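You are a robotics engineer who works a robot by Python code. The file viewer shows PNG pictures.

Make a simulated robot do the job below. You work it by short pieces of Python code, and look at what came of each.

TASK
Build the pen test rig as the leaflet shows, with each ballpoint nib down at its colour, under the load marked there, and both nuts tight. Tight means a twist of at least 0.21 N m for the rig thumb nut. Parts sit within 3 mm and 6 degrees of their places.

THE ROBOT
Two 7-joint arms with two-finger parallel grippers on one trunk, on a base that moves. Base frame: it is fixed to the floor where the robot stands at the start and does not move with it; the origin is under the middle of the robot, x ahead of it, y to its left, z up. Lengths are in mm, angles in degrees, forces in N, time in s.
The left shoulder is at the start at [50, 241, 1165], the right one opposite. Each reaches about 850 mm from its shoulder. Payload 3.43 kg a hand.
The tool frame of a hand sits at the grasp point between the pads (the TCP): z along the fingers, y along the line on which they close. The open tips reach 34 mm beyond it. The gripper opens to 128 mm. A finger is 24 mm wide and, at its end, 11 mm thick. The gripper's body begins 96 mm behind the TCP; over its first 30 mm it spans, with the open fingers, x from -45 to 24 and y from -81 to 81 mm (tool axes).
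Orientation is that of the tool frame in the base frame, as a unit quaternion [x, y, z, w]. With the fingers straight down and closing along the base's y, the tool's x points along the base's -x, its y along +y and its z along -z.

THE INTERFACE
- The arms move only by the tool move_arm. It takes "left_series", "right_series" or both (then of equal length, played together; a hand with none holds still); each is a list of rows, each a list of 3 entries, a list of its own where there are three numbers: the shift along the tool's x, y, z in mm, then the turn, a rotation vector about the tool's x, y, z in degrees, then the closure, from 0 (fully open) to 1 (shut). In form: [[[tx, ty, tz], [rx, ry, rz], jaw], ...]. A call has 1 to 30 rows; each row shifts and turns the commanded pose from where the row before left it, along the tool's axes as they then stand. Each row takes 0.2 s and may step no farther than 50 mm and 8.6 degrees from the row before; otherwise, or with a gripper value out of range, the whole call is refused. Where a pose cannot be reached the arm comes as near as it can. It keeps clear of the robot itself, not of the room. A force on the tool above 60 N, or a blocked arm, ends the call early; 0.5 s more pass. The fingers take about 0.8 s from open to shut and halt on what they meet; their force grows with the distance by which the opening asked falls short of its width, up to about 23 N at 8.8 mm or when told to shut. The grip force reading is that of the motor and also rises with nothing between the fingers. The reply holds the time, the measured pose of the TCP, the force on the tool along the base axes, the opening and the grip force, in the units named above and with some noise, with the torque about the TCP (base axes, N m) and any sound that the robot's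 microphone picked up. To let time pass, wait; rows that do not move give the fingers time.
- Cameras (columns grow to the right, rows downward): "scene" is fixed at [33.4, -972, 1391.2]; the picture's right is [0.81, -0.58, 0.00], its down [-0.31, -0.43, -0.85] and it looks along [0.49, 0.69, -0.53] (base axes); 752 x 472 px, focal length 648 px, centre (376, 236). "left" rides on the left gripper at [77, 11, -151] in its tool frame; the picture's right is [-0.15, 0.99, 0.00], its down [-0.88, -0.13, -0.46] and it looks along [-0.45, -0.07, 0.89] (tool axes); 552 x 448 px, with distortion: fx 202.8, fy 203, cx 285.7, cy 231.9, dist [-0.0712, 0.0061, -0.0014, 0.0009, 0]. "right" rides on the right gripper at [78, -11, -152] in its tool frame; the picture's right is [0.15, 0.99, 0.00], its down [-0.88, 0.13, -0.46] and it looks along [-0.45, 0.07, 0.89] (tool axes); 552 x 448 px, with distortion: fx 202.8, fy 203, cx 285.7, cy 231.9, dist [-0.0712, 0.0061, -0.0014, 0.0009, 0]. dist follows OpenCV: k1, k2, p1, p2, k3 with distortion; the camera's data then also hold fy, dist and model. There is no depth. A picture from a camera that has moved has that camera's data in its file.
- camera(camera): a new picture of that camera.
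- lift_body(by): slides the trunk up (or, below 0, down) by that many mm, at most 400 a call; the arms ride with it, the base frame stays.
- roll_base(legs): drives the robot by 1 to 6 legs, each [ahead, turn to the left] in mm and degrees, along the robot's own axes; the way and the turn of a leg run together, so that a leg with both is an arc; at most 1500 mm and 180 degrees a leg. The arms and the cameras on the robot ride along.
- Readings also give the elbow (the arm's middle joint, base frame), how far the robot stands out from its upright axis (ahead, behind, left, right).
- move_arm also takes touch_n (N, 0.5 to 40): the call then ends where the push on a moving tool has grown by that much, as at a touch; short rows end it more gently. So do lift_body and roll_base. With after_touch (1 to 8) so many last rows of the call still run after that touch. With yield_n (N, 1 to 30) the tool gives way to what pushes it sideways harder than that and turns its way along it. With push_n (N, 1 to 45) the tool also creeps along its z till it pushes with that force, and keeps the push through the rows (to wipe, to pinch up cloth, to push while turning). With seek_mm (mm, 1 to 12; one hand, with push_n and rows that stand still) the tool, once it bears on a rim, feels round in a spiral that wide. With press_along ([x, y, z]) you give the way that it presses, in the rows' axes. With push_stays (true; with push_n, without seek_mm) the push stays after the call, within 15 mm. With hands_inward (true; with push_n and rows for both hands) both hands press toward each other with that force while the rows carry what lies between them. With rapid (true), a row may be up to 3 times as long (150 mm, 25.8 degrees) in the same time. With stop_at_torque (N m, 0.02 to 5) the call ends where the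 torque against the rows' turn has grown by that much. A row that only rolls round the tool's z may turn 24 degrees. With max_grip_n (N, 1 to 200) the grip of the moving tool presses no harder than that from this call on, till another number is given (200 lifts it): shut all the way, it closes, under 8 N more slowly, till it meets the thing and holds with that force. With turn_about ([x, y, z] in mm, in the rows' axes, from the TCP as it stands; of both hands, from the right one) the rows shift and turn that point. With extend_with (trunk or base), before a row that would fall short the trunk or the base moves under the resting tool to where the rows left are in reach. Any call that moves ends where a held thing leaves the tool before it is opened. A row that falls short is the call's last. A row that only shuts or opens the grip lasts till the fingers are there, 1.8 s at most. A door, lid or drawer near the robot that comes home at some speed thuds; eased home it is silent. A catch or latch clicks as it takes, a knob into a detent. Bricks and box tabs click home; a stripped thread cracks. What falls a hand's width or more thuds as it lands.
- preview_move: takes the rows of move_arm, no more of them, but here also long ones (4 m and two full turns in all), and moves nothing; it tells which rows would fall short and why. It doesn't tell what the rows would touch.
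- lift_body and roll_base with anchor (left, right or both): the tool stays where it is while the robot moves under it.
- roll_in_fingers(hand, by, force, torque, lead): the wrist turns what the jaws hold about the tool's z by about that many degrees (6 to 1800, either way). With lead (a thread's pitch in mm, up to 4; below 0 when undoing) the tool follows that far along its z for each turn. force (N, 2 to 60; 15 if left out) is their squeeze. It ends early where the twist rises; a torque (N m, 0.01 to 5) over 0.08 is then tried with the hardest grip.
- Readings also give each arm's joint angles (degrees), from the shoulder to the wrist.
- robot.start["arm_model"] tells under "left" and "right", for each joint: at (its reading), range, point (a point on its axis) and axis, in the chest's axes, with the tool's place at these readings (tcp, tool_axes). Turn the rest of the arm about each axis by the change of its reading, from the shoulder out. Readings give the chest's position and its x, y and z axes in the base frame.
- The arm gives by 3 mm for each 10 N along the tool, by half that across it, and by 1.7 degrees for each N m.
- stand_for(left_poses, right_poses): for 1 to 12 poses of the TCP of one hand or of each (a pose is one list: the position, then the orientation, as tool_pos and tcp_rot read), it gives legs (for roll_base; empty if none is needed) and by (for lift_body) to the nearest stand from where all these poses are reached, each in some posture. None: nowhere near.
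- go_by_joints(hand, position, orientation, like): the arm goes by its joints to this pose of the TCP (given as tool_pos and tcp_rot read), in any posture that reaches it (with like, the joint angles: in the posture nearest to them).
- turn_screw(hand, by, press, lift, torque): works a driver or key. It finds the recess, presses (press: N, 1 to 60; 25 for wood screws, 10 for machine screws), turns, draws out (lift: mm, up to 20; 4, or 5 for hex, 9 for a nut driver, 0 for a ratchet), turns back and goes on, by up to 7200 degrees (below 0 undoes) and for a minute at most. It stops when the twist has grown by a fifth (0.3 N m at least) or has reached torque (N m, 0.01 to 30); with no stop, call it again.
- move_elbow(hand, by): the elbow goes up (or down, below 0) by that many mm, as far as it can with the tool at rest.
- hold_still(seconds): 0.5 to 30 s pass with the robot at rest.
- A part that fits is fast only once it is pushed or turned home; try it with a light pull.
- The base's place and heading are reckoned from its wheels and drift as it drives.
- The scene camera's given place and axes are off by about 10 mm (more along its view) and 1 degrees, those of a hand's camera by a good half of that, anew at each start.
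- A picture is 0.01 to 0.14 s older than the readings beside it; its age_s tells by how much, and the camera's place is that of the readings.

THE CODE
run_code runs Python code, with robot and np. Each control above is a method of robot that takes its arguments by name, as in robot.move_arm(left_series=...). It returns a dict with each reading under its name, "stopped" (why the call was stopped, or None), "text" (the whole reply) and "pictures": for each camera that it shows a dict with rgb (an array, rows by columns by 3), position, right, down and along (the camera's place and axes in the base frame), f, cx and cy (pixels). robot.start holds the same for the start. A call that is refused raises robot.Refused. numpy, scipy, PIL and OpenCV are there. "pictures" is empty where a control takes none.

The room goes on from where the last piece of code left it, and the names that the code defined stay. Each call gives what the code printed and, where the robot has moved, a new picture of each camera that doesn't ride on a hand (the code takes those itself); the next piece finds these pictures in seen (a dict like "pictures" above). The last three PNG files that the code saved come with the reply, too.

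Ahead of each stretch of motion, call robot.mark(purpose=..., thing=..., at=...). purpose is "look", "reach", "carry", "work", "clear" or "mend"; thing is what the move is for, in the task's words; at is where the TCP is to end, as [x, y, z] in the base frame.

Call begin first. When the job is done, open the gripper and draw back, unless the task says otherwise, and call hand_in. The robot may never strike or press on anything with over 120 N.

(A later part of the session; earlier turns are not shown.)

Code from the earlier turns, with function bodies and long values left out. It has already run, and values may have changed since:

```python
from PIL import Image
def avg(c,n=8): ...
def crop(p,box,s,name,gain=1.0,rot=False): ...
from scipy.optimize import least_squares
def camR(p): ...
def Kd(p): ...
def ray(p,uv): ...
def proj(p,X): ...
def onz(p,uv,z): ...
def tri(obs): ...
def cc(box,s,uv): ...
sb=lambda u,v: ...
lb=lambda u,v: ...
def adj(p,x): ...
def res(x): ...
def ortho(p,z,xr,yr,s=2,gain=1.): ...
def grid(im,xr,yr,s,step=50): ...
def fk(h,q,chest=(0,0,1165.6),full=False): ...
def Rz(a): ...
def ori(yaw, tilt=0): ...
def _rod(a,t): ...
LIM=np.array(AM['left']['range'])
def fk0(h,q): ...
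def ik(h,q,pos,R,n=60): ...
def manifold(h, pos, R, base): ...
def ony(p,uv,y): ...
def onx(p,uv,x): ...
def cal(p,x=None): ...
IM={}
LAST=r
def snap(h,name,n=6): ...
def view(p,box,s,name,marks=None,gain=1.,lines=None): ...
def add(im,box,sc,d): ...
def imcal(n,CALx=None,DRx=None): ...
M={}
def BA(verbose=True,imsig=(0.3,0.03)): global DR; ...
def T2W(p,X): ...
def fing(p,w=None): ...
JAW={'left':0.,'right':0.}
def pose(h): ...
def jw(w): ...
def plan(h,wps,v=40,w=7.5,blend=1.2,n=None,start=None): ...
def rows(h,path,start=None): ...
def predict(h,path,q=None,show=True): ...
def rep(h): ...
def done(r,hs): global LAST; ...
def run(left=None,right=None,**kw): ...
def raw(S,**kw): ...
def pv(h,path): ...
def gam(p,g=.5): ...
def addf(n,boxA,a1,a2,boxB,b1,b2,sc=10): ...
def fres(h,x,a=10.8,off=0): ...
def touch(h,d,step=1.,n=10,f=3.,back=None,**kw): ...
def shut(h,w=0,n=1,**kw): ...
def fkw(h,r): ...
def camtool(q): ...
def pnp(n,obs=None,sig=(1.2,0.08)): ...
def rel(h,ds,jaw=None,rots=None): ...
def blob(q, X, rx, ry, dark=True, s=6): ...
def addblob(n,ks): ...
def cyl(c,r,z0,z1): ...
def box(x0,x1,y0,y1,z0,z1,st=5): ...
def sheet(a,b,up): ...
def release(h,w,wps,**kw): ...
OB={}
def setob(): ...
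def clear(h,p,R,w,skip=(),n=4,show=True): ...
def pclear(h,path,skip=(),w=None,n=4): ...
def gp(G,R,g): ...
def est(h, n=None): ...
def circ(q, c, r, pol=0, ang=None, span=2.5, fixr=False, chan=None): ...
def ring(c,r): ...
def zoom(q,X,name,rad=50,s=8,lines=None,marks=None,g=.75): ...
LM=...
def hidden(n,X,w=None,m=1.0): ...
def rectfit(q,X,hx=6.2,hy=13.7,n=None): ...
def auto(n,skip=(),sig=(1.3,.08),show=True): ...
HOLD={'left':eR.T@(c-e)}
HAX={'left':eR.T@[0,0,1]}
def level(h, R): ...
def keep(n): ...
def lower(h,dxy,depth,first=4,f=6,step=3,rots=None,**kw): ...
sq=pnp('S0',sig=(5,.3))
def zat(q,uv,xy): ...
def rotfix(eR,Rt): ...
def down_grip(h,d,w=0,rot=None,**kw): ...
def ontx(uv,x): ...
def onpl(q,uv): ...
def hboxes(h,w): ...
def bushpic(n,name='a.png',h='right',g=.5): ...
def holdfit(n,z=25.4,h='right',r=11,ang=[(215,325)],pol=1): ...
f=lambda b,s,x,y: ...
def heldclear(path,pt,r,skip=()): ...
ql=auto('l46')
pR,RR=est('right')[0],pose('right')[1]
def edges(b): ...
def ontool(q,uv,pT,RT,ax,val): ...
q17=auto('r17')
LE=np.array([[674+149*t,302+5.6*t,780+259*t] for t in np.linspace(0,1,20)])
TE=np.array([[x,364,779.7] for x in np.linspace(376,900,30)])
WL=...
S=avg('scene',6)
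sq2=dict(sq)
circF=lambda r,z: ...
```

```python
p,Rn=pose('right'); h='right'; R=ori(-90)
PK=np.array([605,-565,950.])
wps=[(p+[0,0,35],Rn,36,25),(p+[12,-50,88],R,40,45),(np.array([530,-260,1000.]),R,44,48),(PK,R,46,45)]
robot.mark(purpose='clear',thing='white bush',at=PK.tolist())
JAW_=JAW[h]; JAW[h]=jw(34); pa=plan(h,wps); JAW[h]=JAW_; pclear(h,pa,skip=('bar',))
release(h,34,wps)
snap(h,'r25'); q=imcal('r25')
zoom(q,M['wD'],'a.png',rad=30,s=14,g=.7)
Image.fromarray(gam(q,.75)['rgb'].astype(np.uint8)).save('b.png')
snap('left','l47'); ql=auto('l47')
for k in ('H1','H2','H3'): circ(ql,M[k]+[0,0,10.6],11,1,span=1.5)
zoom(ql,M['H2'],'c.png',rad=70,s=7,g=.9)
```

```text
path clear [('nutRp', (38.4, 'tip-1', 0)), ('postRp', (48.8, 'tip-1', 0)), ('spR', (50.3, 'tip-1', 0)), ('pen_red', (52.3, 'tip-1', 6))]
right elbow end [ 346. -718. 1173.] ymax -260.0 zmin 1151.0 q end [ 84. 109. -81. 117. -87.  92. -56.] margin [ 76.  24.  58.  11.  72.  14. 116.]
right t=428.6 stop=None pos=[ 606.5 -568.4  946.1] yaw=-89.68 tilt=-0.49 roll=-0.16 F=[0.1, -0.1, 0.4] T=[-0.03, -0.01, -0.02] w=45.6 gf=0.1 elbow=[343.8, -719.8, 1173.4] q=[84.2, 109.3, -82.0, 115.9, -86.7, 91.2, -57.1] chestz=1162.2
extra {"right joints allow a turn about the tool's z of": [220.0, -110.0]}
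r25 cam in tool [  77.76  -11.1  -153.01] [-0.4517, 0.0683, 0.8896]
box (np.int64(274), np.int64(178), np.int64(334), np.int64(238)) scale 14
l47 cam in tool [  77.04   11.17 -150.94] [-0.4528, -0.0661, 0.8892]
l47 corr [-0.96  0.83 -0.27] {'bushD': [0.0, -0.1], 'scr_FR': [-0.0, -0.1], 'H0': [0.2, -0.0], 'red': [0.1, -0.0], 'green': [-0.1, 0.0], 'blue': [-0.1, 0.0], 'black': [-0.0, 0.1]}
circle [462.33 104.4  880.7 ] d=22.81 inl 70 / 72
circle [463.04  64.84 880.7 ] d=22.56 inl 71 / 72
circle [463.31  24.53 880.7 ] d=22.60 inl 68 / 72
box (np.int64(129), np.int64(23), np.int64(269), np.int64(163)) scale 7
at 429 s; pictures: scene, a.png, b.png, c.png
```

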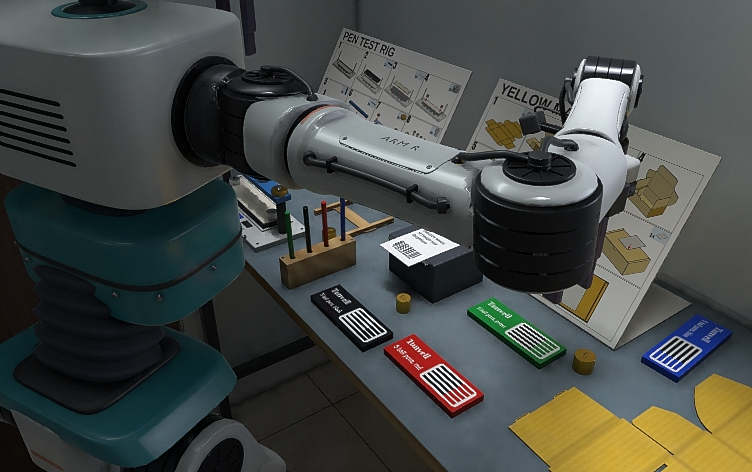

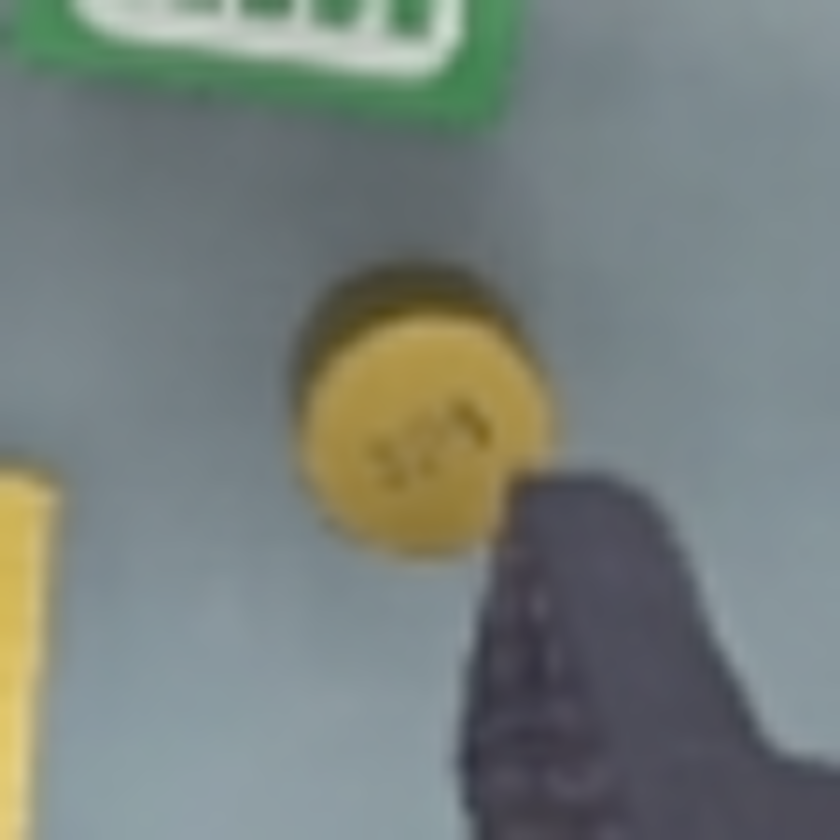

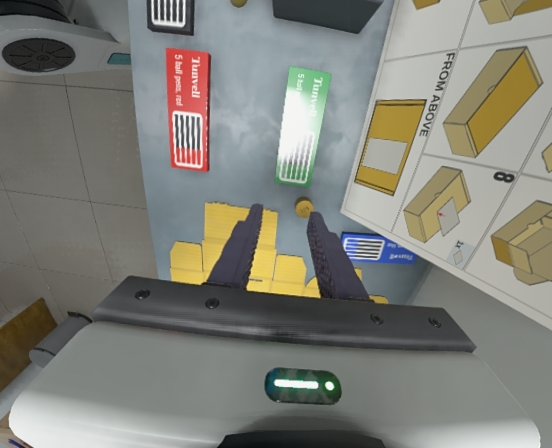

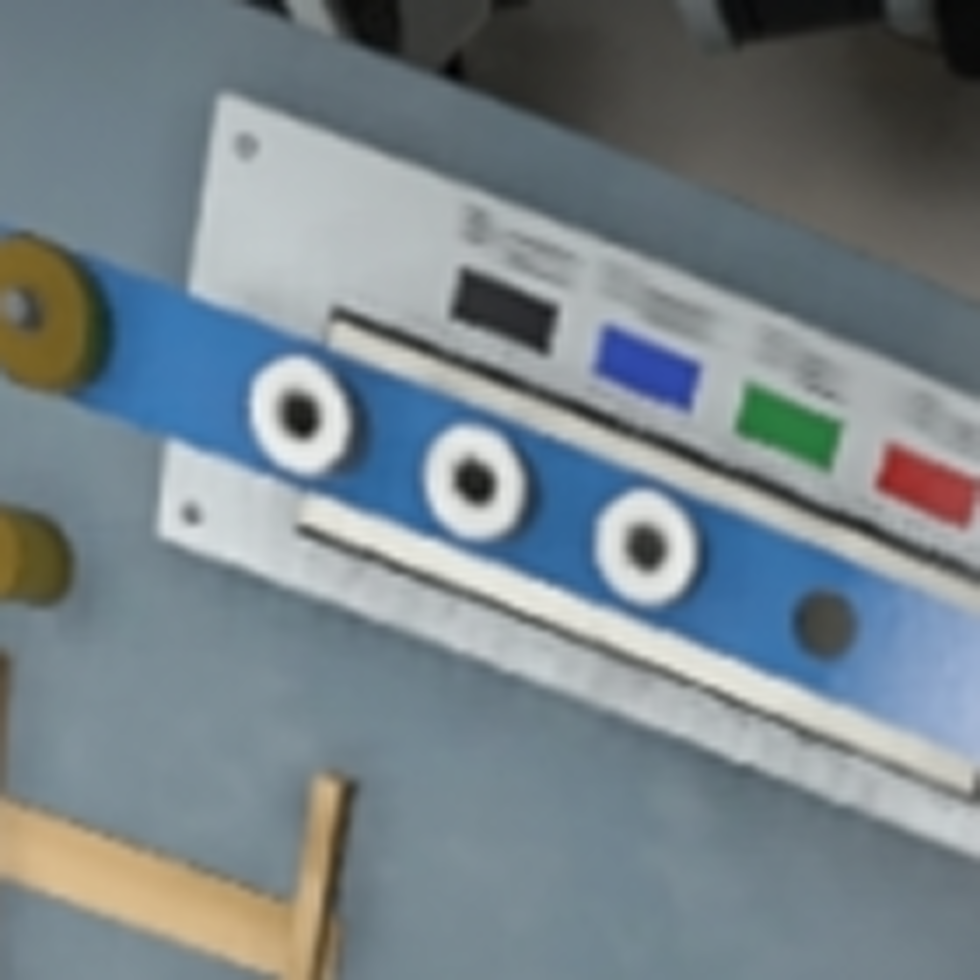

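```python
def hboxes(h,w):
    s=1 if h=='left' else -1; B={}
    for sg in (1,-1):
        B[f'tip{sg}']=((-12,12),sorted((sg*w/2,sg*(w/2+11.5))),(-10,34)); B[f'fing{sg}']=((-12.5,12.5),sorted((sg*w/2,sg*(w/2+17))),(-96,-8))
    B['body']=((-45,24),(-65,65),(-126,-94)); B['back']=((-45,26),(-65,65),(-148,-126)); B['wrist']=((-42,42),(-42,42),(-275,-148)); B['cam']=((40,108),sorted((-s*14,s*36)),(-195,-140))
    return B
hb_new=hboxes
def hidden(n,X,w=None,m=1.0):
    p=IM[n]; q=imcal(n); e,R=camtool(q); X=np.atleast_2d(X); h=p['hand']
    c=R.T@(q['position']-e); L=(X-e)@R; ts=np.linspace(0.05,1,120)[:,None,None]; S=c+(L-c)*ts; hid=np.zeros(len(X),bool)
    for bn,b in hboxes(h,p['w']).items():
        if bn in('cam','back','wrist'): continue
        b=np.array(b,float)+[-m,m]
        if bn=='body': b[0,1]=26; b[2,1]=-93; b[1]=[-68,68]
        hid|=((S>b[:,0])&(S<b[:,1])).all(2).any(0)
    uv=proj(q,X); return hid|(uv[:,0]<3)|(uv[:,0]>548)|(uv[:,1]<3)|(uv[:,1]>444)|(((X-q['position'])@q['along'])<20)
OB['ledge']=np.array([[674+149*t,302+5.6*t,780+259*t] for t in np.linspace(0,1,200)])
def simturn(h,dth,q=None,pR=None):
    B0=np.array(LAST['chest axes']).T; c=np.array(LAST['chest position']); q=np.array(LAST[h+'_joint angles']) if q is None else q
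    p,R=pose(h) if pR is None else pR; E=[];Q=[]
    for a in np.linspace(0,dth,25):
        B=Rz(a)@B0; q,ok=ik(h,q,B.T@(p-c),B.T@R); E.append(B@fk0(h,q)[2][3]+c); Q.append(q)
    Q=np.array(Q);E=np.array(E); print(h,'turn: q',q.round(0),'margin',np.minimum(Q-LIM[:,0],LIM[:,1]-Q).min(0).round(0),'elbow',E[-1].round(0),'ymax',E[:,1].max().round(0)); return q,B,c
def simpath(h,q,B,c,path):
    E=[];Q=[]
    for p,R,j in path:
        q,ok=ik(h,q,B.T@(p-c),B.T@R); E.append(B@fk0(h,q)[2][3]+c); Q.append(q)
        if not ok: print('no ik',p)
    Q=np.array(Q);E=np.array(E); print(h,'path: q',q.round(0),'margin',np.minimum(Q-LIM[:,0],LIM[:,1]-Q).min(0).round(0),'elbow',E[-1].round(0),'ymax',E[:,1].max().round(0)); return q
RDD=ori(94); GD=gp(M['bushD'],RDD,[2.0,0,25.6]); print(GD)
for dx,yaw in [(0,90),(2,94),(3,94),(4,93),(2,97),(0,97)]:
    R_=ori(yaw); G_=gp(M['bushD'],R_,[dx,0,25.6]); print(dx,yaw,clear('left',G_,R_,32,skip=('bushD','table'),show=False,n=3))
pa=plan('left',[(np.array([600,300,960.]),ori(80),34),(GD+[-45,0,50],RDD,32),(GD+[0,0,30],RDD,32),(GD,RDD,32)])
for dth in (-40,-45,-50):
    print(dth); qL,B,c=simturn('left',dth); simpath('left',qL,B,c,pa); simturn('right',dth)
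pclear('left',pa,skip=('table','bushD'))
```

```text
[720.83 333.3  833.87]
0 90 [('leaflet', (0.0, 'back')), ('ledge', (0.0, 'back')), ('wall', (15.7, 'back'))]
2 94 [('ledge', (5.3, 'back')), ('leaflet', (5.4, 'back')), ('wall', (9.5, 'body'))]
3 94 [('ledge', (6.3, 'back')), ('leaflet', (6.4, 'back')), ('wall', (8.5, 'body'))]
4 93 [('ledge', (6.3, 'back')), ('leaflet', (6.4, 'back')), ('wall', (8.6, 'back'))]
2 97 [('wall', (6.2, 'back')), ('ledge', (8.1, 'back')), ('leaflet', (8.2, 'back'))]
0 97 [('ledge', (6.1, 'back')), ('leaflet', (6.2, 'back')), ('wall', (8.2, 'back'))]
-40
left turn: q [ 167.  100. -128.  101.   87. -130.   48.] margin [  3.  47.  10.  43.  40. -15. 124.] elbow [ 314.  302. 1125.] ymax 316.0
left path: q [ 100.   59. -150.   36.  138.  -67.   72.] margin [  3.  45. -19.  34.  26. -14.  85.] elbow [ 464.  216. 1174.] ymax 302.0
right turn: q [ 87.  38. -82.  80. -93.  96. -62.] margin [ 83.  38.  65.  28.  71.  19. 110.] elbow [ 335. -695. 1153.] ymax -695.0
-45
left turn: q [ 169.  107. -119.  103.   79. -140.   45.] margin [  1.  40.  10.  41.  40. -25. 124.] elbow [ 348.  281. 1087.] ymax 317.0
left path: q [ 218.  115. -194.   43.   57.  -93.   76.] margin [-49.  32. -47.  41.  86. -24.  88.] elbow [ 440.  225. 1067.] ymax 280.0
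right turn: q [ 88.  29. -83.  73. -93.  95. -65.] margin [ 82.  38.  64.  28.  71.  19. 107.] elbow [ 328. -680. 1154.] ymax -680.0
-50
left turn: q [ 168.  112. -109.  104.   71. -149.   39.] margin [  1.  35.  10.  40.  40. -34. 124.] elbow [ 378.  257. 1062.] ymax 316.0
left path: q [ 200.  115. -167.   47.   49.  -96.   74.] margin [-30.  26. -20.  41.  95. -33.  95.] elbow [ 445.  216. 1049.] ymax 256.0
right turn: q [ 88.  20. -83.  65. -94.  95. -69.] margin [ 82.  38.  64.  28.  70.  19. 103.] elbow [ 321. -660. 1156.] ymax -660.0
path clear [('ledge', (5.3, 'back', 12)), ('leaflet', (5.4, 'back', 12)), ('wall', (9.4, 'body', 11)), ('bar', (126.7, 'tip1', 6))]
at 429 s; pictures: none, as the robot has not moved
```

```python
for P0,y0 in [((565,285,950),75),((575,270,950),75),((560,290,930),80)]:
    P0=np.array(P0,float); pa0=plan('left',[(P0,ori(y0),34)]); Q,E=predict('left',pa0)
    pa=plan('left',[(GD+[-60,-2,55],RDD,32),(GD+[0,0,30],RDD,32),(GD,RDD,32)],start=(P0,ori(y0)))
    for dth in (-42,-46):
        qL,B,c=simturn('left',dth,Q[-1],(P0,ori(y0))); simpath('left',qL,B,c,pa)
    print()
```

```text
left elbow end [ 274.  237. 1246.] ymax 239.0 zmin 1246.0 q end [ 109.   22. -131.   54.  125.  -76.   69.] margin [ 49.  45.  16.  52.  39.  26. 103.]
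left turn: q [ 157.  114. -130.   98.   70. -117.   79.] margin [ 9. 33. -7. 46. 39. -2. 87.] elbow [ 294.  287. 1056.] ymax 319.0
left path: q [ 228.  119. -203.   39.   56.  -92.   76.] margin [-58.  28. -56.  37.  85.   1.  84.] elbow [ 441.  223. 1070.] ymax 293.0
left turn: q [ 154.  119. -120.  100.   65. -122.   76.] margin [ 8. 28. -7. 44. 39. -7. 87.] elbow [ 306.  270. 1034.] ymax 320.0
left path: q [ 216.  112. -197.   44.   63.  -91.   77.] margin [-46.  29. -50.  42.  90.  -4.  86.] elbow [ 438.  230. 1075.] ymax 275.0

left elbow end [ 283.  229. 1245.] ymax 236.0 zmin 1245.0 q end [ 109.   20. -130.   53.  125.  -76.   70.] margin [ 49.  43.  17.  51.  39.  26. 102.]
left turn: q [ 159.  112. -134.   99.   72. -116.   83.] margin [ 7. 35. -8. 45. 39. -1. 84.] elbow [ 302.  288. 1062.] ymax 316.0
left path: q [ 228.  119. -203.   39.   56.  -92.   76.] margin [-58.  28. -56.  37.  83.   2.  83.] elbow [ 441.  223. 1071.] ymax 293.0
left turn: q [ 156.  118. -123.  100.   66. -121.   79.] margin [ 7. 29. -8. 44. 39. -6. 84.] elbow [ 313.  271. 1038.] ymax 316.0
left path: q [ 216.  112. -197.   44.   63.  -91.   77.] margin [-46.  30. -50.  42.  90.  -4.  86.] elbow [ 438.  230. 1075.] ymax 275.0

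left elbow end [ 272.  241. 1239.] ymax 243.0 zmin 1239.0 q end [ 108.   23. -132.   55.  125.  -74.   74.] margin [49. 46. 15. 53. 39. 26. 98.]
left turn: q [ 154.  116. -129.   99.   69. -114.   83.] margin [  9.  31. -10.  45.  39.   1.  82.] elbow [ 283.  286. 1048.] ymax 321.0
left path: q [ 103.   62. -153.   39.  137.  -66.   73.] margin [  3.  33. -21.  37.  27.   3.  83.] elbow [ 465.  218. 1179.] ymax 293.0
left turn: q [ 151.  121. -120.  100.   64. -119.   80.] margin [  9.  26. -10.  44.  39.  -4.  82.] elbow [ 293.  270. 1029.] ymax 321.0
left path: q [ 216.  112. -198.   44.   63.  -91.   77.] margin [-47.  27. -51.  42.  87.  -2.  85.] elbow [ 438.  231. 1075.] ymax 276.0
at 429 s; pictures: none, as the robot has not moved
```

```python
B0=np.array(LAST['chest axes']).T; c0=np.array(LAST['chest position'])
P0=np.array([570,280,950.]); y0=75
for seed in ([90,25,-90,54,90,-90,69],[97,25,-105,54,105,-88,69],[102,25,-115,54,112,-85,69]):
    q0,ok=ik('left',seed,B0.T@(P0-c0),B0.T@ori(y0)); print(q0.round(0),ok,'elbow',(B0@fk0('left',q0)[2][3]+c0).round(0))
    pa=plan('left',[(GD+[-60,-2,55],RDD,32),(GD+[0,0,30],RDD,32),(GD,RDD,32)],start=(P0,ori(y0)))
    for dth in (-40,-44):
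        qL,B,c=simturn('left',dth,q0,(P0,ori(y0))); simpath('left',qL,B,c,pa)
    print()
```

```text
[ 92.  27. -89.  53.  91. -92.  74.] True elbow [ 271.  255. 1173.]
left turn: q [ 94. 101. -89.  97.  90. -95.  85.] margin [76. 46. 58. 47. 73. 20. 86.] elbow [ 272.  312. 1160.] ymax 319.0
left path: q [ 80.  65. -97.  36. 100. -77.  78.] margin [77. 48. 50. 34. 64. 22. 83.] elbow [ 444.  234. 1133.] ymax 311.0
left turn: q [ 94. 108. -88.  99.  90. -95.  84.] margin [76. 39. 58. 45. 73. 20. 86.] elbow [ 272.  305. 1158.] ymax 319.0
left path: q [  81.   73. -101.   42.  103.  -75.   79.] margin [77. 41. 46. 40. 61. 21. 84.] elbow [ 444.  239. 1141.] ymax 305.0

[  99.   26. -105.   53.  103.  -86.   73.] True elbow [ 271.  252. 1202.]
left turn: q [ 115.  101. -106.   97.   86.  -99.   85.] margin [55. 46. 37. 47. 61. 16. 86.] elbow [ 275.  311. 1139.] ymax 319.0
left path: q [  89.   63. -119.   36.  114.  -73.   77.] margin [55. 47. 27. 34. 50. 18. 83.] elbow [ 450.  229. 1151.] ymax 310.0
left turn: q [ 116.  108. -103.   99.   84. -103.   83.] margin [54. 39. 37. 45. 61. 12. 86.] elbow [ 277.  303. 1123.] ymax 319.0
left path: q [  94.   71. -125.   42.  115.  -71.   78.] margin [54. 40. 22. 40. 49. 15. 84.] elbow [ 451.  235. 1159.] ymax 302.0

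[ 103.   25. -115.   53.  111.  -82.   72.] True elbow [ 273.  247. 1219.]
left turn: q [ 130.  103. -117.   97.   83. -103.   84.] margin [40. 44. 23. 47. 53. 12. 86.] elbow [ 277.  309. 1123.] ymax 319.0
left path: q [  94.   62. -133.   36.  124.  -70.   75.] margin [41. 46. 12. 34. 40. 15. 83.] elbow [ 456.  225. 1161.] ymax 308.0
left turn: q [ 130.  110. -112.   99.   79. -108.   83.] margin [40. 37. 23. 45. 53.  7. 86.] elbow [ 283.  298. 1099.] ymax 319.0
left path: q [ 101.   69. -140.   42.  124.  -68.   76.] margin [40. 39.  6. 40. 40. 10. 84.] elbow [ 457.  229. 1171.] ymax 298.0
at 429 s; pictures: none, as the robot has not moved
```

```python
h='left'; P0=np.array([578,282,950.]); 
robot.mark(purpose='reach',thing='white bush',at=GD.tolist())
pa0=plan(h,[(P0,ori(80),32)],v=35); predict(h,pa0); pclear(h,pa0)
run(left=pa0)
ez=LAST['left_elbow'][2]
r=done(robot.move_elbow(hand='left',by=float(round(1178-ez))),['left'])
snap(h,'l48'); q=auto('l48'); e,eR=camtool(q); print(e)
c,rr=circ(q,M['bushD'],11,1)
view(gam(q,.75),(0,0,552,448),2,'a.png',lines=[LE,ring(c,11)])
qL,B,c_=simturn('left',-39); pa=plan('left',[(GD+[-60,-2,55],RDD,32),(GD+[0,0,30],RDD,32),(GD,RDD,32)]); simpath('left',qL,B,c_,pa); simturn('right',-39)
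```

```text
left elbow end [ 287.  226. 1240.] ymax 236.0 zmin 1240.0 q end [ 108.   19. -131.   49.  126.  -77.   72.] margin [ 49.  42.  16.  47.  38.  26. 100.]
path clear [('wall', (51.1, 'back', 4)), ('bar', (97.6, 'tip1', 7)), ('nutLp', (99.5, 'tip1', 7)), ('postLp', (108.2, 'tip1', 7))]
left t=430.9 stop=None pos=[577.8 281.9 948.4] yaw=80.18 tilt=0.15 roll=0.18 F=[-0.6, 0.2, 0.3] T=[0.0, -0.01, 0.01] w=33.0 gf=0.0 elbow=[283.5, 235.7, 1226.7] q=[105.0, 21.3, -122.3, 48.6, 118.3, -80.4, 74.5] chestz=1159.6
extra {"left joints allow a turn about the tool's z of": [250.0, -100.0]}
left t=432.3 stop=None pos=[576.5 282.3 949.4] yaw=79.93 tilt=0.25 roll=-0.06 F=[0.3, -0.1, -0.3] T=[0.01, -0.01, -0.04] w=33.0 gf=0.1 elbow=[279.7, 247.9, 1178.8] q=[94.3, 24.9, -94.3, 48.9, 94.4, -90.6, 77.3] chestz=1159.6
l48 cam in tool [  75.52   11.31 -150.84] [-0.4495, -0.0655, 0.8909]
l48 corr [ 0.55 -1.11 -0.59] {'bushD': [-0.1, -0.1], 'H0': [-0.0, 0.0], 'wL': [0.0, -0.0]}
[576.96 282.49 948.55]
circle [720.92 331.49 808.27] d=22.28 inl 54 / 72
left turn: q [100.  98. -94.  95.  89. -96.  90.] margin [70. 48. 51. 48. 70. 19. 81.] elbow [ 279.  313. 1154.] ymax 318.0
left path: q [  83.   63. -103.   35.  104.  -77.   77.] margin [70. 51. 44. 33. 60. 21. 82.] elbow [ 446.  231. 1135.] ymax 311.0
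right turn: q [ 87.  39. -82.  81. -93.  96. -61.] margin [ 83.  38.  65.  28.  71.  19. 111.] elbow [ 337. -697. 1151.] ymax -697.0
at 432 s; pictures: scene, a.png
```

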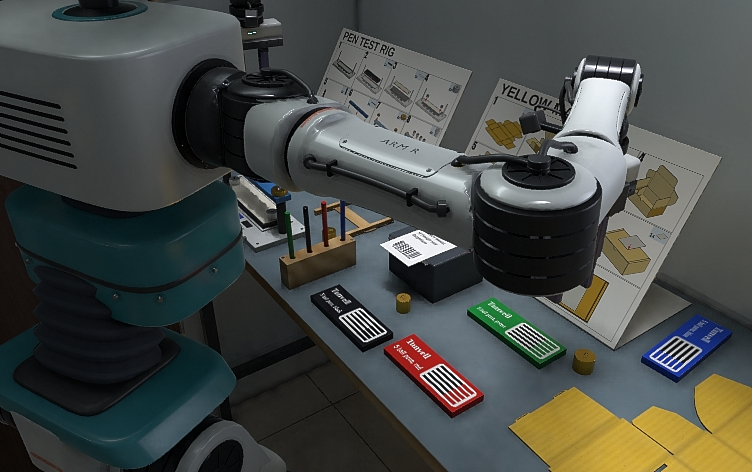

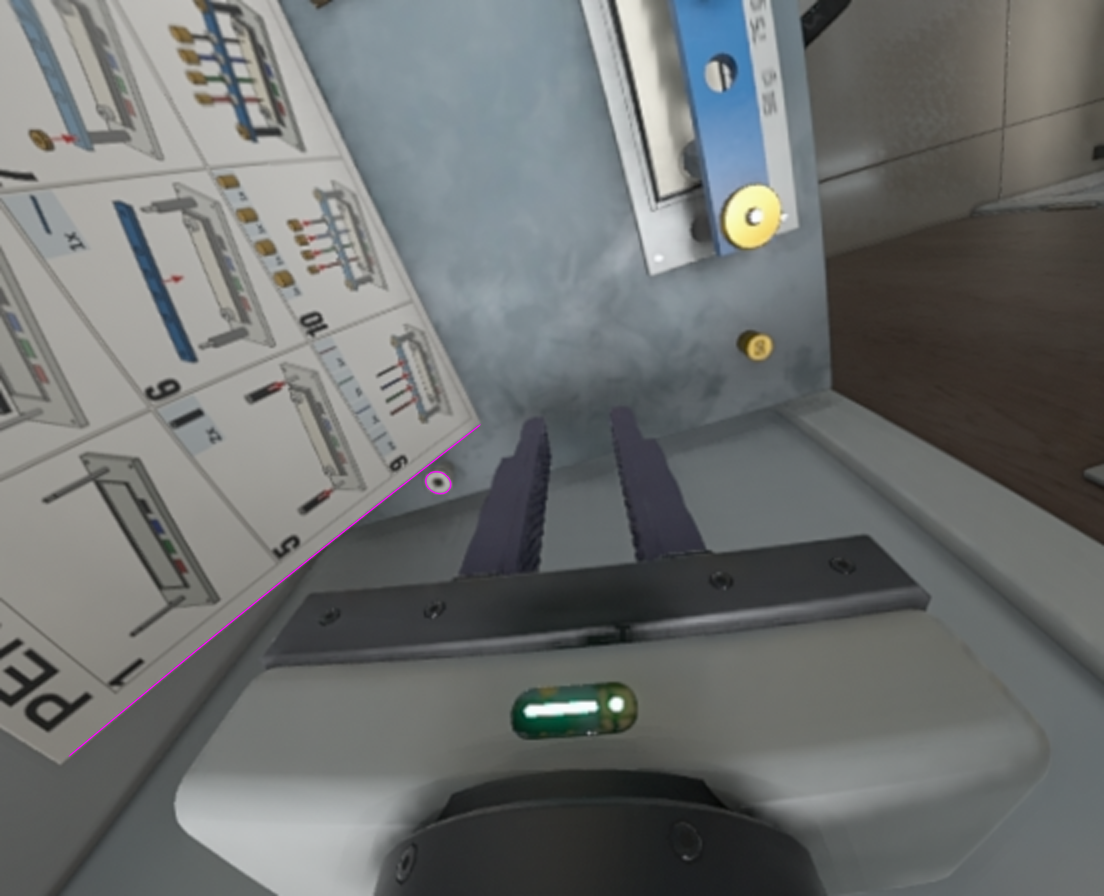

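```python
robot.mark(purpose='reach',thing='white bush',at=GD.tolist())
r=robot.roll_base(legs=[[0,-39]],anchor='both'); done(r,['left','right']); print(r['robot x, y, heading'],r['chest position'])
snap(h,'l49'); q=imcal('l49')
view(gam(q,.75),(0,0,552,448),2,'a.png',lines=[LE,ring(M['bushD'],11),ring(M['H0'],7.5),ring(M['wL'],9.7)])
```

```text
left t=439.0 stop=None pos=[589.9 270.2 948.7] yaw=78.55 tilt=0.34 roll=-0.13 F=[0.3, -0.2, 0.1] T=[0.0, -0.02, 0.01] w=33.0 gf=0.0 elbow=[290.2, 307.7, 1156.3] q=[96.0, 97.9, -90.6, 95.3, 89.4, -95.4, 89.9] chestz=1159.3
right t=439.0 stop=None pos=[ 596.8 -578.8  947.2] yaw=-91.46 tilt=0.00 roll=0.00 F=[0.6, -0.5, 0.5] T=[0.01, 0.05, -0.03] w=45.6 gf=0.1 elbow=[324.1, -703.8, 1152.2] q=[87.5, 39.4, -81.9, 81.8, -92.9, 96.1, -60.4] chestz=1159.3
[132.6, -220.7, -14.2] [133.1, -219.4, 1159.3]
l49 cam in tool [  76.51   12.05 -151.08] [-0.4498, -0.066, 0.8907]
at 439 s; pictures: scene, a.png
```

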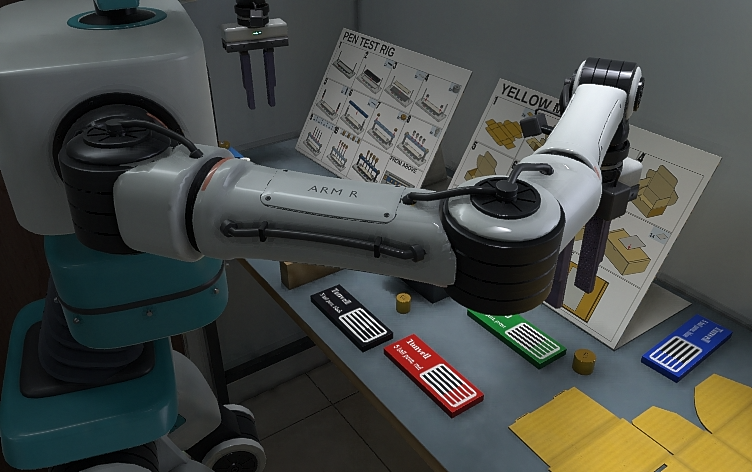

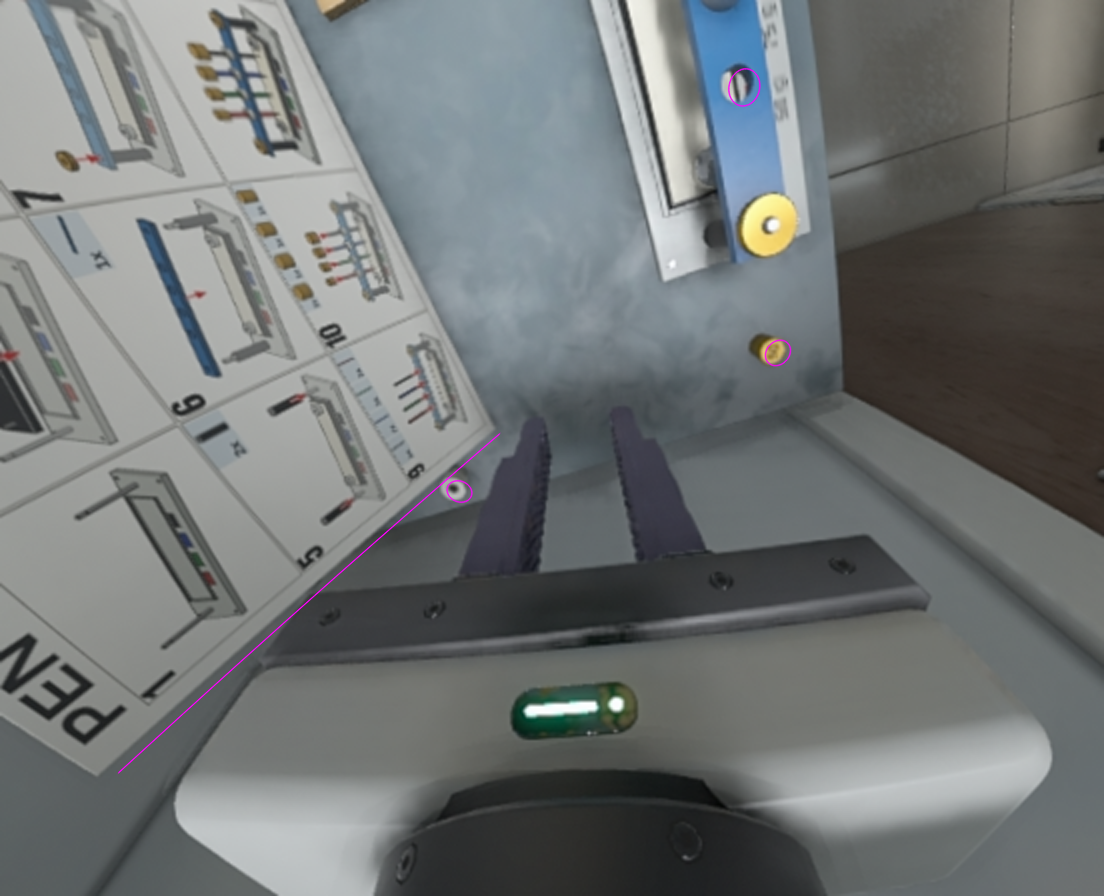

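```python
def xf(X,d):
    X=np.array(X,float); return (X-[133,-219,0])@Rz(d[2]).T+[133+d[0],-219+d[1],0]
def shiftmap(d):
    global LE,sq
    for k in M: M[k]=xf(M[k],d)
    for k in OB: OB[k]=xf(OB[k],d)
    LE=xf(LE,d); sq=dict(sq); sq['position']=xf(sq['position'],d)
    for k in ('right','down','along'): sq[k]=Rz(d[2])@np.array(sq[k])
    DRIFT.append(np.array(d))
DRIFT=[]
def fitdrift(obs):
    # obs: list of (picture name, X, uv)
    ns=sorted({o[0] for o in obs}); Qs={n:imcal(n) for n in ns}
    def res(x):
        r=[]
        for i,n in enumerate(ns):
            qq=adj(Qs[n],x[3+6*i:9+6*i]); X=xf([o[1] for o in obs if o[0]==n],x[:3]); U=np.array([o[2] for o in obs if o[0]==n])
            r+=[((proj(qq,X)-U)/.3).ravel(),x[3+6*i:9+6*i]/np.repeat((1.,.08),3)]
        return np.concatenate(r)
    s=least_squares(res,np.zeros(3+6*len(ns)),loss='soft_l1'); print('drift',s.x[:3],'res',res(s.x).round(1)); return s.x[:3]
q48=auto('l48'); cN,rN=circ(q48,[462.3,211,881],15,1); 
ob=[('l49',M['H0'],(737/2-.25,83/2-.25)),('l49',M['wL'],(773/2-.25,351/2-.25)),('l49',M['bushD'],(454/2-.25,489/2-.25)),('l49',M['scr_BL'],(672/2-.25,264/2-.25)),('l49',cN,(769/2-.25,224/2-.25))]
d=fitdrift(ob)
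ob=[]
for k,X,r_,pol in [('H0',M['H0'],7.5,0),('wL',M['wL'],LM['wL'][0],1),('bushD',M['bushD'],11,1),('scr',M['scr_BL'],LM['scr_BL'][0],LM['scr_BL'][1]),('nut',cN,rN,1)]:
    c,_=circ(q,xf(X,d),r_,pol,span=2); ob.append(('l49',X,proj(q,c)[0]))
d=fitdrift(ob)
view(gam(q,.75),(0,0,552,448),2,'a.png',lines=[xf(L,d) for L in [LE,ring(M['bushD'],11),ring(M['H0'],7.5),ring(M['wL'],9.7)]])
```

```text
l48 corr [ 0.55 -1.11 -0.59] {'bushD': [-0.1, -0.1], 'H0': [-0.0, 0.0], 'wL': [0.0, -0.0]}
circle [462.55 210.63 881.  ] d=28.22 inl 67 / 72
drift [ 1.78 -1.94 -0.16] res [-0.1 -0.4 -0.2 -0.7  0.  -0.  -0.4  0.   0.5  1.6 -0.  -0.   0.2 -0.3 -0.  -0. ]
circle [465.46 142.35 870.1 ] d=15.32 inl 64 / 72
circle [442.41 300.41 801.96] d=18.60 inl 60 / 72
circle [725.19 327.1  808.27] d=22.53 inl 63 / 72
circle [498.86 217.66 790.69] d=4.73 inl 66 / 72
circle [465.76 207.94 881.  ] d=28.14 inl 64 / 72
drift [ 0.37 -0.49 -0.38] res [ 0.2 -0.1  0.5 -0.1  0.2 -0.3 -1.4  0.4 -0.   0.1  0.  -0.  -0.  -0.   0.1  0. ]
at 439 s; pictures: a.png
```

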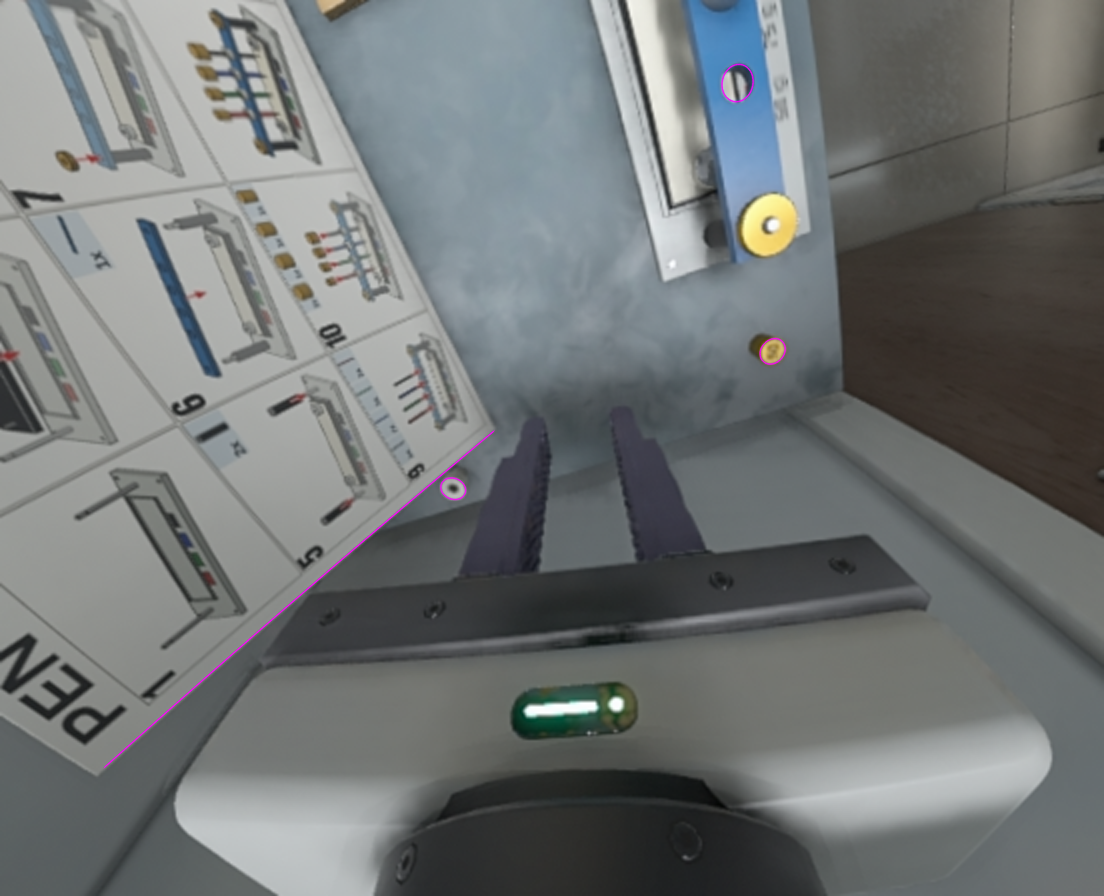

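```python
shiftmap(d); LM['nutLtop']=(14.1,1); M['nutLtop']=xf(cN,d)
RDD=ori(94.3); GD=gp(M['bushD'],RDD,[2.0,0,25.6]); print(GD); clear(h,GD,RDD,32,skip=('bushD','table'))
pa=plan(h,[(GD+[-70,-4,72],ori(92),32,30),(GD+[-16,0,36],RDD,32,20)]); predict(h,pa); pclear(h,pa,skip=('table',))
robot.mark(purpose='reach',thing='white bush',at=GD.tolist())
run(left=pa)
snap(h,'l50'); q=auto('l50'); e,eR=camtool(q); print(e,rotfix(eR,RDD),est(h,'l50')[0])
c,rr=circ(q,M['bushD'],11,1)
view(gam(q,.75),(0,0,552,448),2,'a.png',lines=[LE,ring(c,11),xf(TE,d)])
zoom(q,M['bushD'],'b.png',rad=40,s=10,g=.7,lines=[ring(c,11)])
```

```text
[724.82 328.91 833.87]
clear [('ledge', (5.9, 'back')), ('leaflet', (6.0, 'back')), ('wall', (8.8, 'back')), ('bar', (204.5, 'body'))]
left elbow end [ 421.  255. 1150.] ymax 308.0 zmin 1150.0 q end [ 87.  72. -98.  48.  97. -81.  84.] margin [74. 50. 49. 46. 67. 21. 82.]
path clear [('wall', (8.9, 'back', 7)), ('ledge', (11.2, 'body', 7)), ('leaflet', (11.5, 'body', 7)), ('bushD', (27.6, 'tip-1', 7))]
left t=441.1 stop=None pos=[707.9 329.1 871.3] yaw=94.62 tilt=-0.23 roll=0.25 F=[-0.1, -0.2, 0.6] T=[0.02, 0.0, -0.01] w=33.0 gf=0.1 elbow=[418.1, 255.2, 1146.0] q=[84.7, 71.9, -94.5, 47.5, 95.4, -82.1, 83.7] chestz=1159.3
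extra {"left joints allow a turn about the tool's z of": [250.0, -80.0]}
l50 cam in tool [  76.47   11.71 -151.24] [-0.4523, -0.0669, 0.8894]
l50 corr [ 0.66 -1.08 -1.14] {'wL': [-0.0, -0.0]}
[708.01 328.77 870.55] [ 0.14 -0.26 -0.11] [707.62 329.54 871.16]
circle [725.77 327.31 808.27] d=21.83 inl 45 / 72
box (np.int64(235), np.int64(166), np.int64(315), np.int64(246)) scale 10
at 441 s; pictures: scene, a.png, b.png
```

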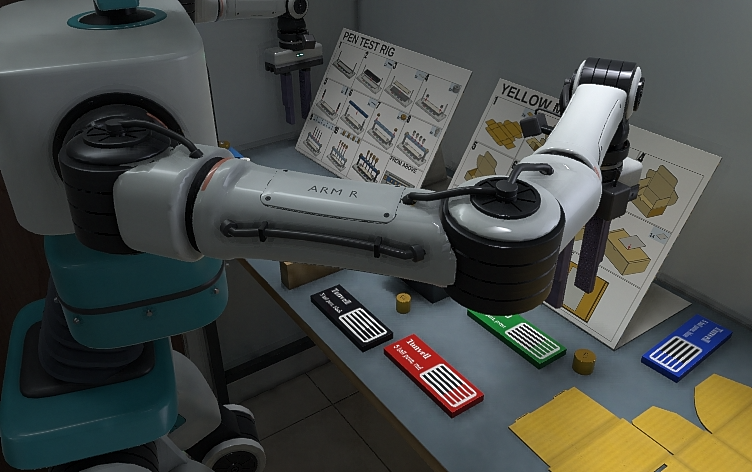

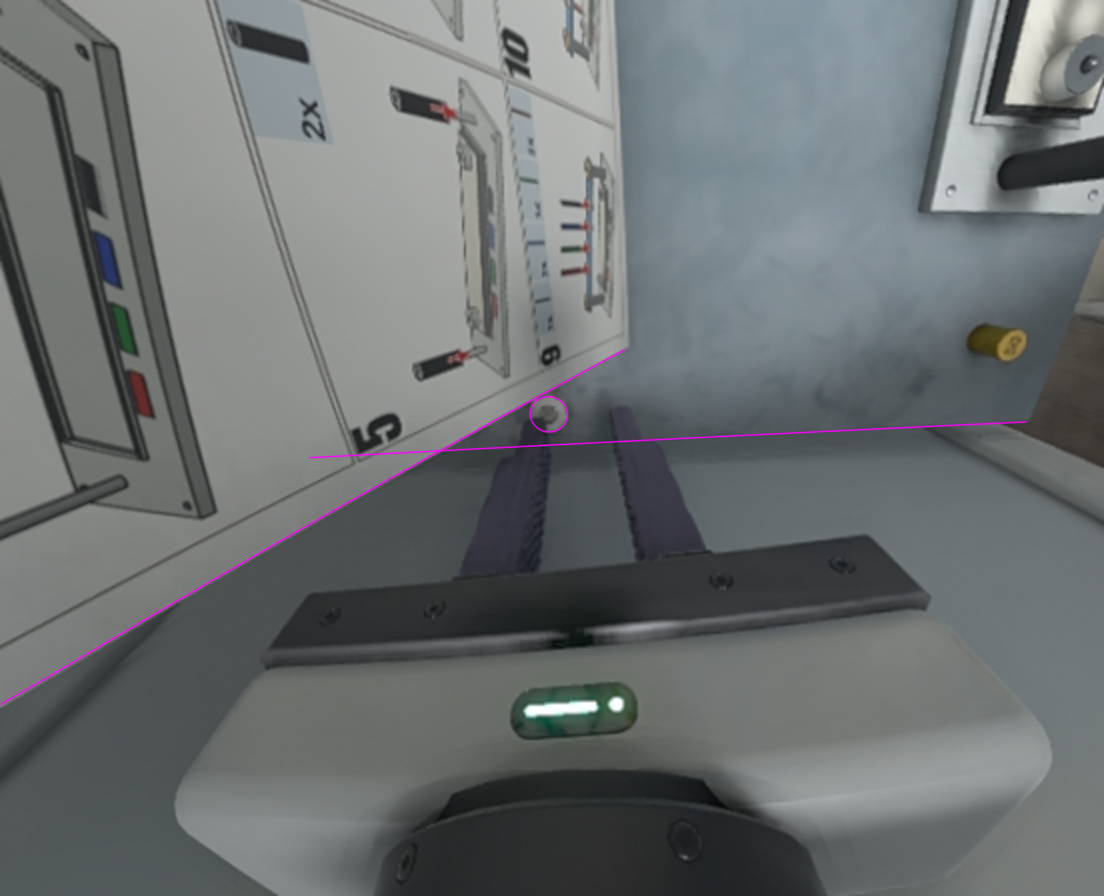

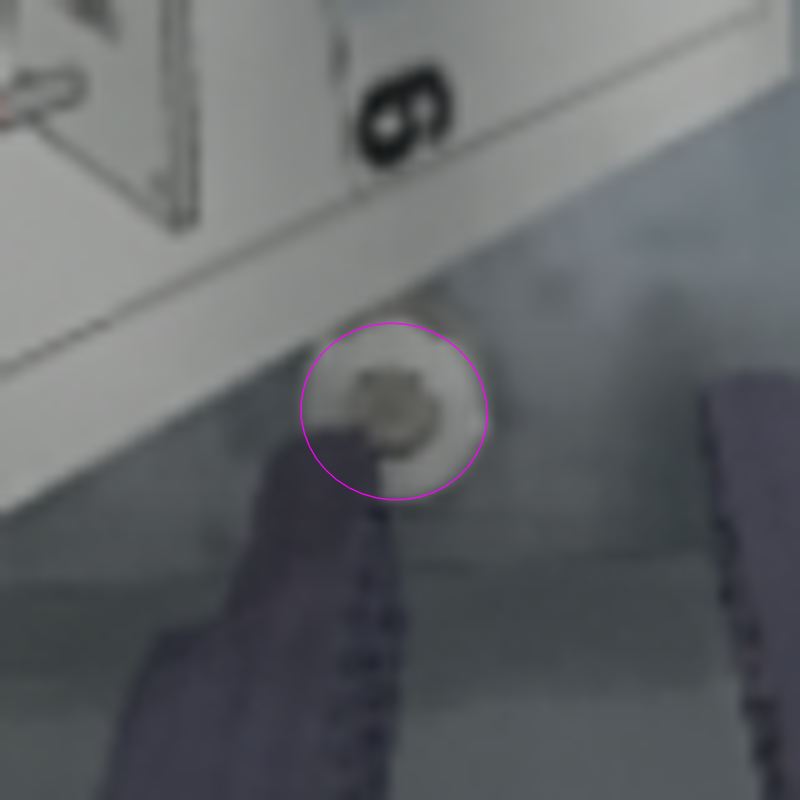

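```python
cD=np.array([725.55,327.2,808.25])
dd=gp(cD,RDD,[2.0,0,25.6])-e; print(dd)
S=rel(h,[[dd[0]*.55,dd[1]*.6,-5],[dd[0]*.37,dd[1]*.4,-7],[dd[0]*.08,0,-8],[0,0,-8],[0,0,dd[2]+28]],rots=[rotfix(eR,RDD)])
r=raw({h:S},touch_n=5)
if not r['stopped']: shut(h,0)
snap(h,'l51'); q=auto('l51',skip=('bushD',)); e,eR=camtool(q); print(e,rotfix(eR,RDD),eR.T@(cD-e),est(h,'l51')[0])
HOLD[h]=np.array([2.0,0,25.6]); HAX[h]=np.array([0,0,-1.]); bushpic('l51',h='left')
view(gam(q,.75),(0,0,552,448),2,'b.png')
```

```text
[ 17.39   0.43 -36.7 ]
left t=443.4 stop=None pos=[724.8 329.6 832.3] yaw=94.46 tilt=0.24 roll=-0.09 F=[0.3, -0.2, -0.4] T=[0.03, 0.0, -0.02] w=33.0 gf=0.0 elbow=[447.1, 231.3, 1127.7] q=[78.6, 65.1, -93.3, 36.6, 98.0, -77.9, 79.1] chestz=1159.3
extra {"left joints allow a turn about the tool's z of": [250.0, -90.0]}
left t=444.1 stop=None pos=[724.8 329.7 832.3] yaw=94.46 tilt=0.24 roll=-0.09 F=[0.4, -0.5, -1.0] T=[0.0, -0.03, -0.01] w=21.0 gf=22.9 elbow=[447.1, 231.3, 1127.7] q=[78.6, 65.1, -93.3, 36.6, 98.0, -77.8, 79.2] chestz=1159.3
extra {"left joints allow a turn about the tool's z of": [250.0, -90.0]}
l51 cam in tool [  76.86   10.52 -152.54] [-0.4489, -0.0687, 0.891]
l51 corr [ 0.15 -0.54 -0.1 ] {'scr_BL': [-0.0, -0.0]}
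[725.93 329.08 833.63] [-0.16  0.18  0.01] [ 1.91  0.61 25.38] [725.44 329.81 833.15]
at 444 s; pictures: scene, a.png, b.png
```

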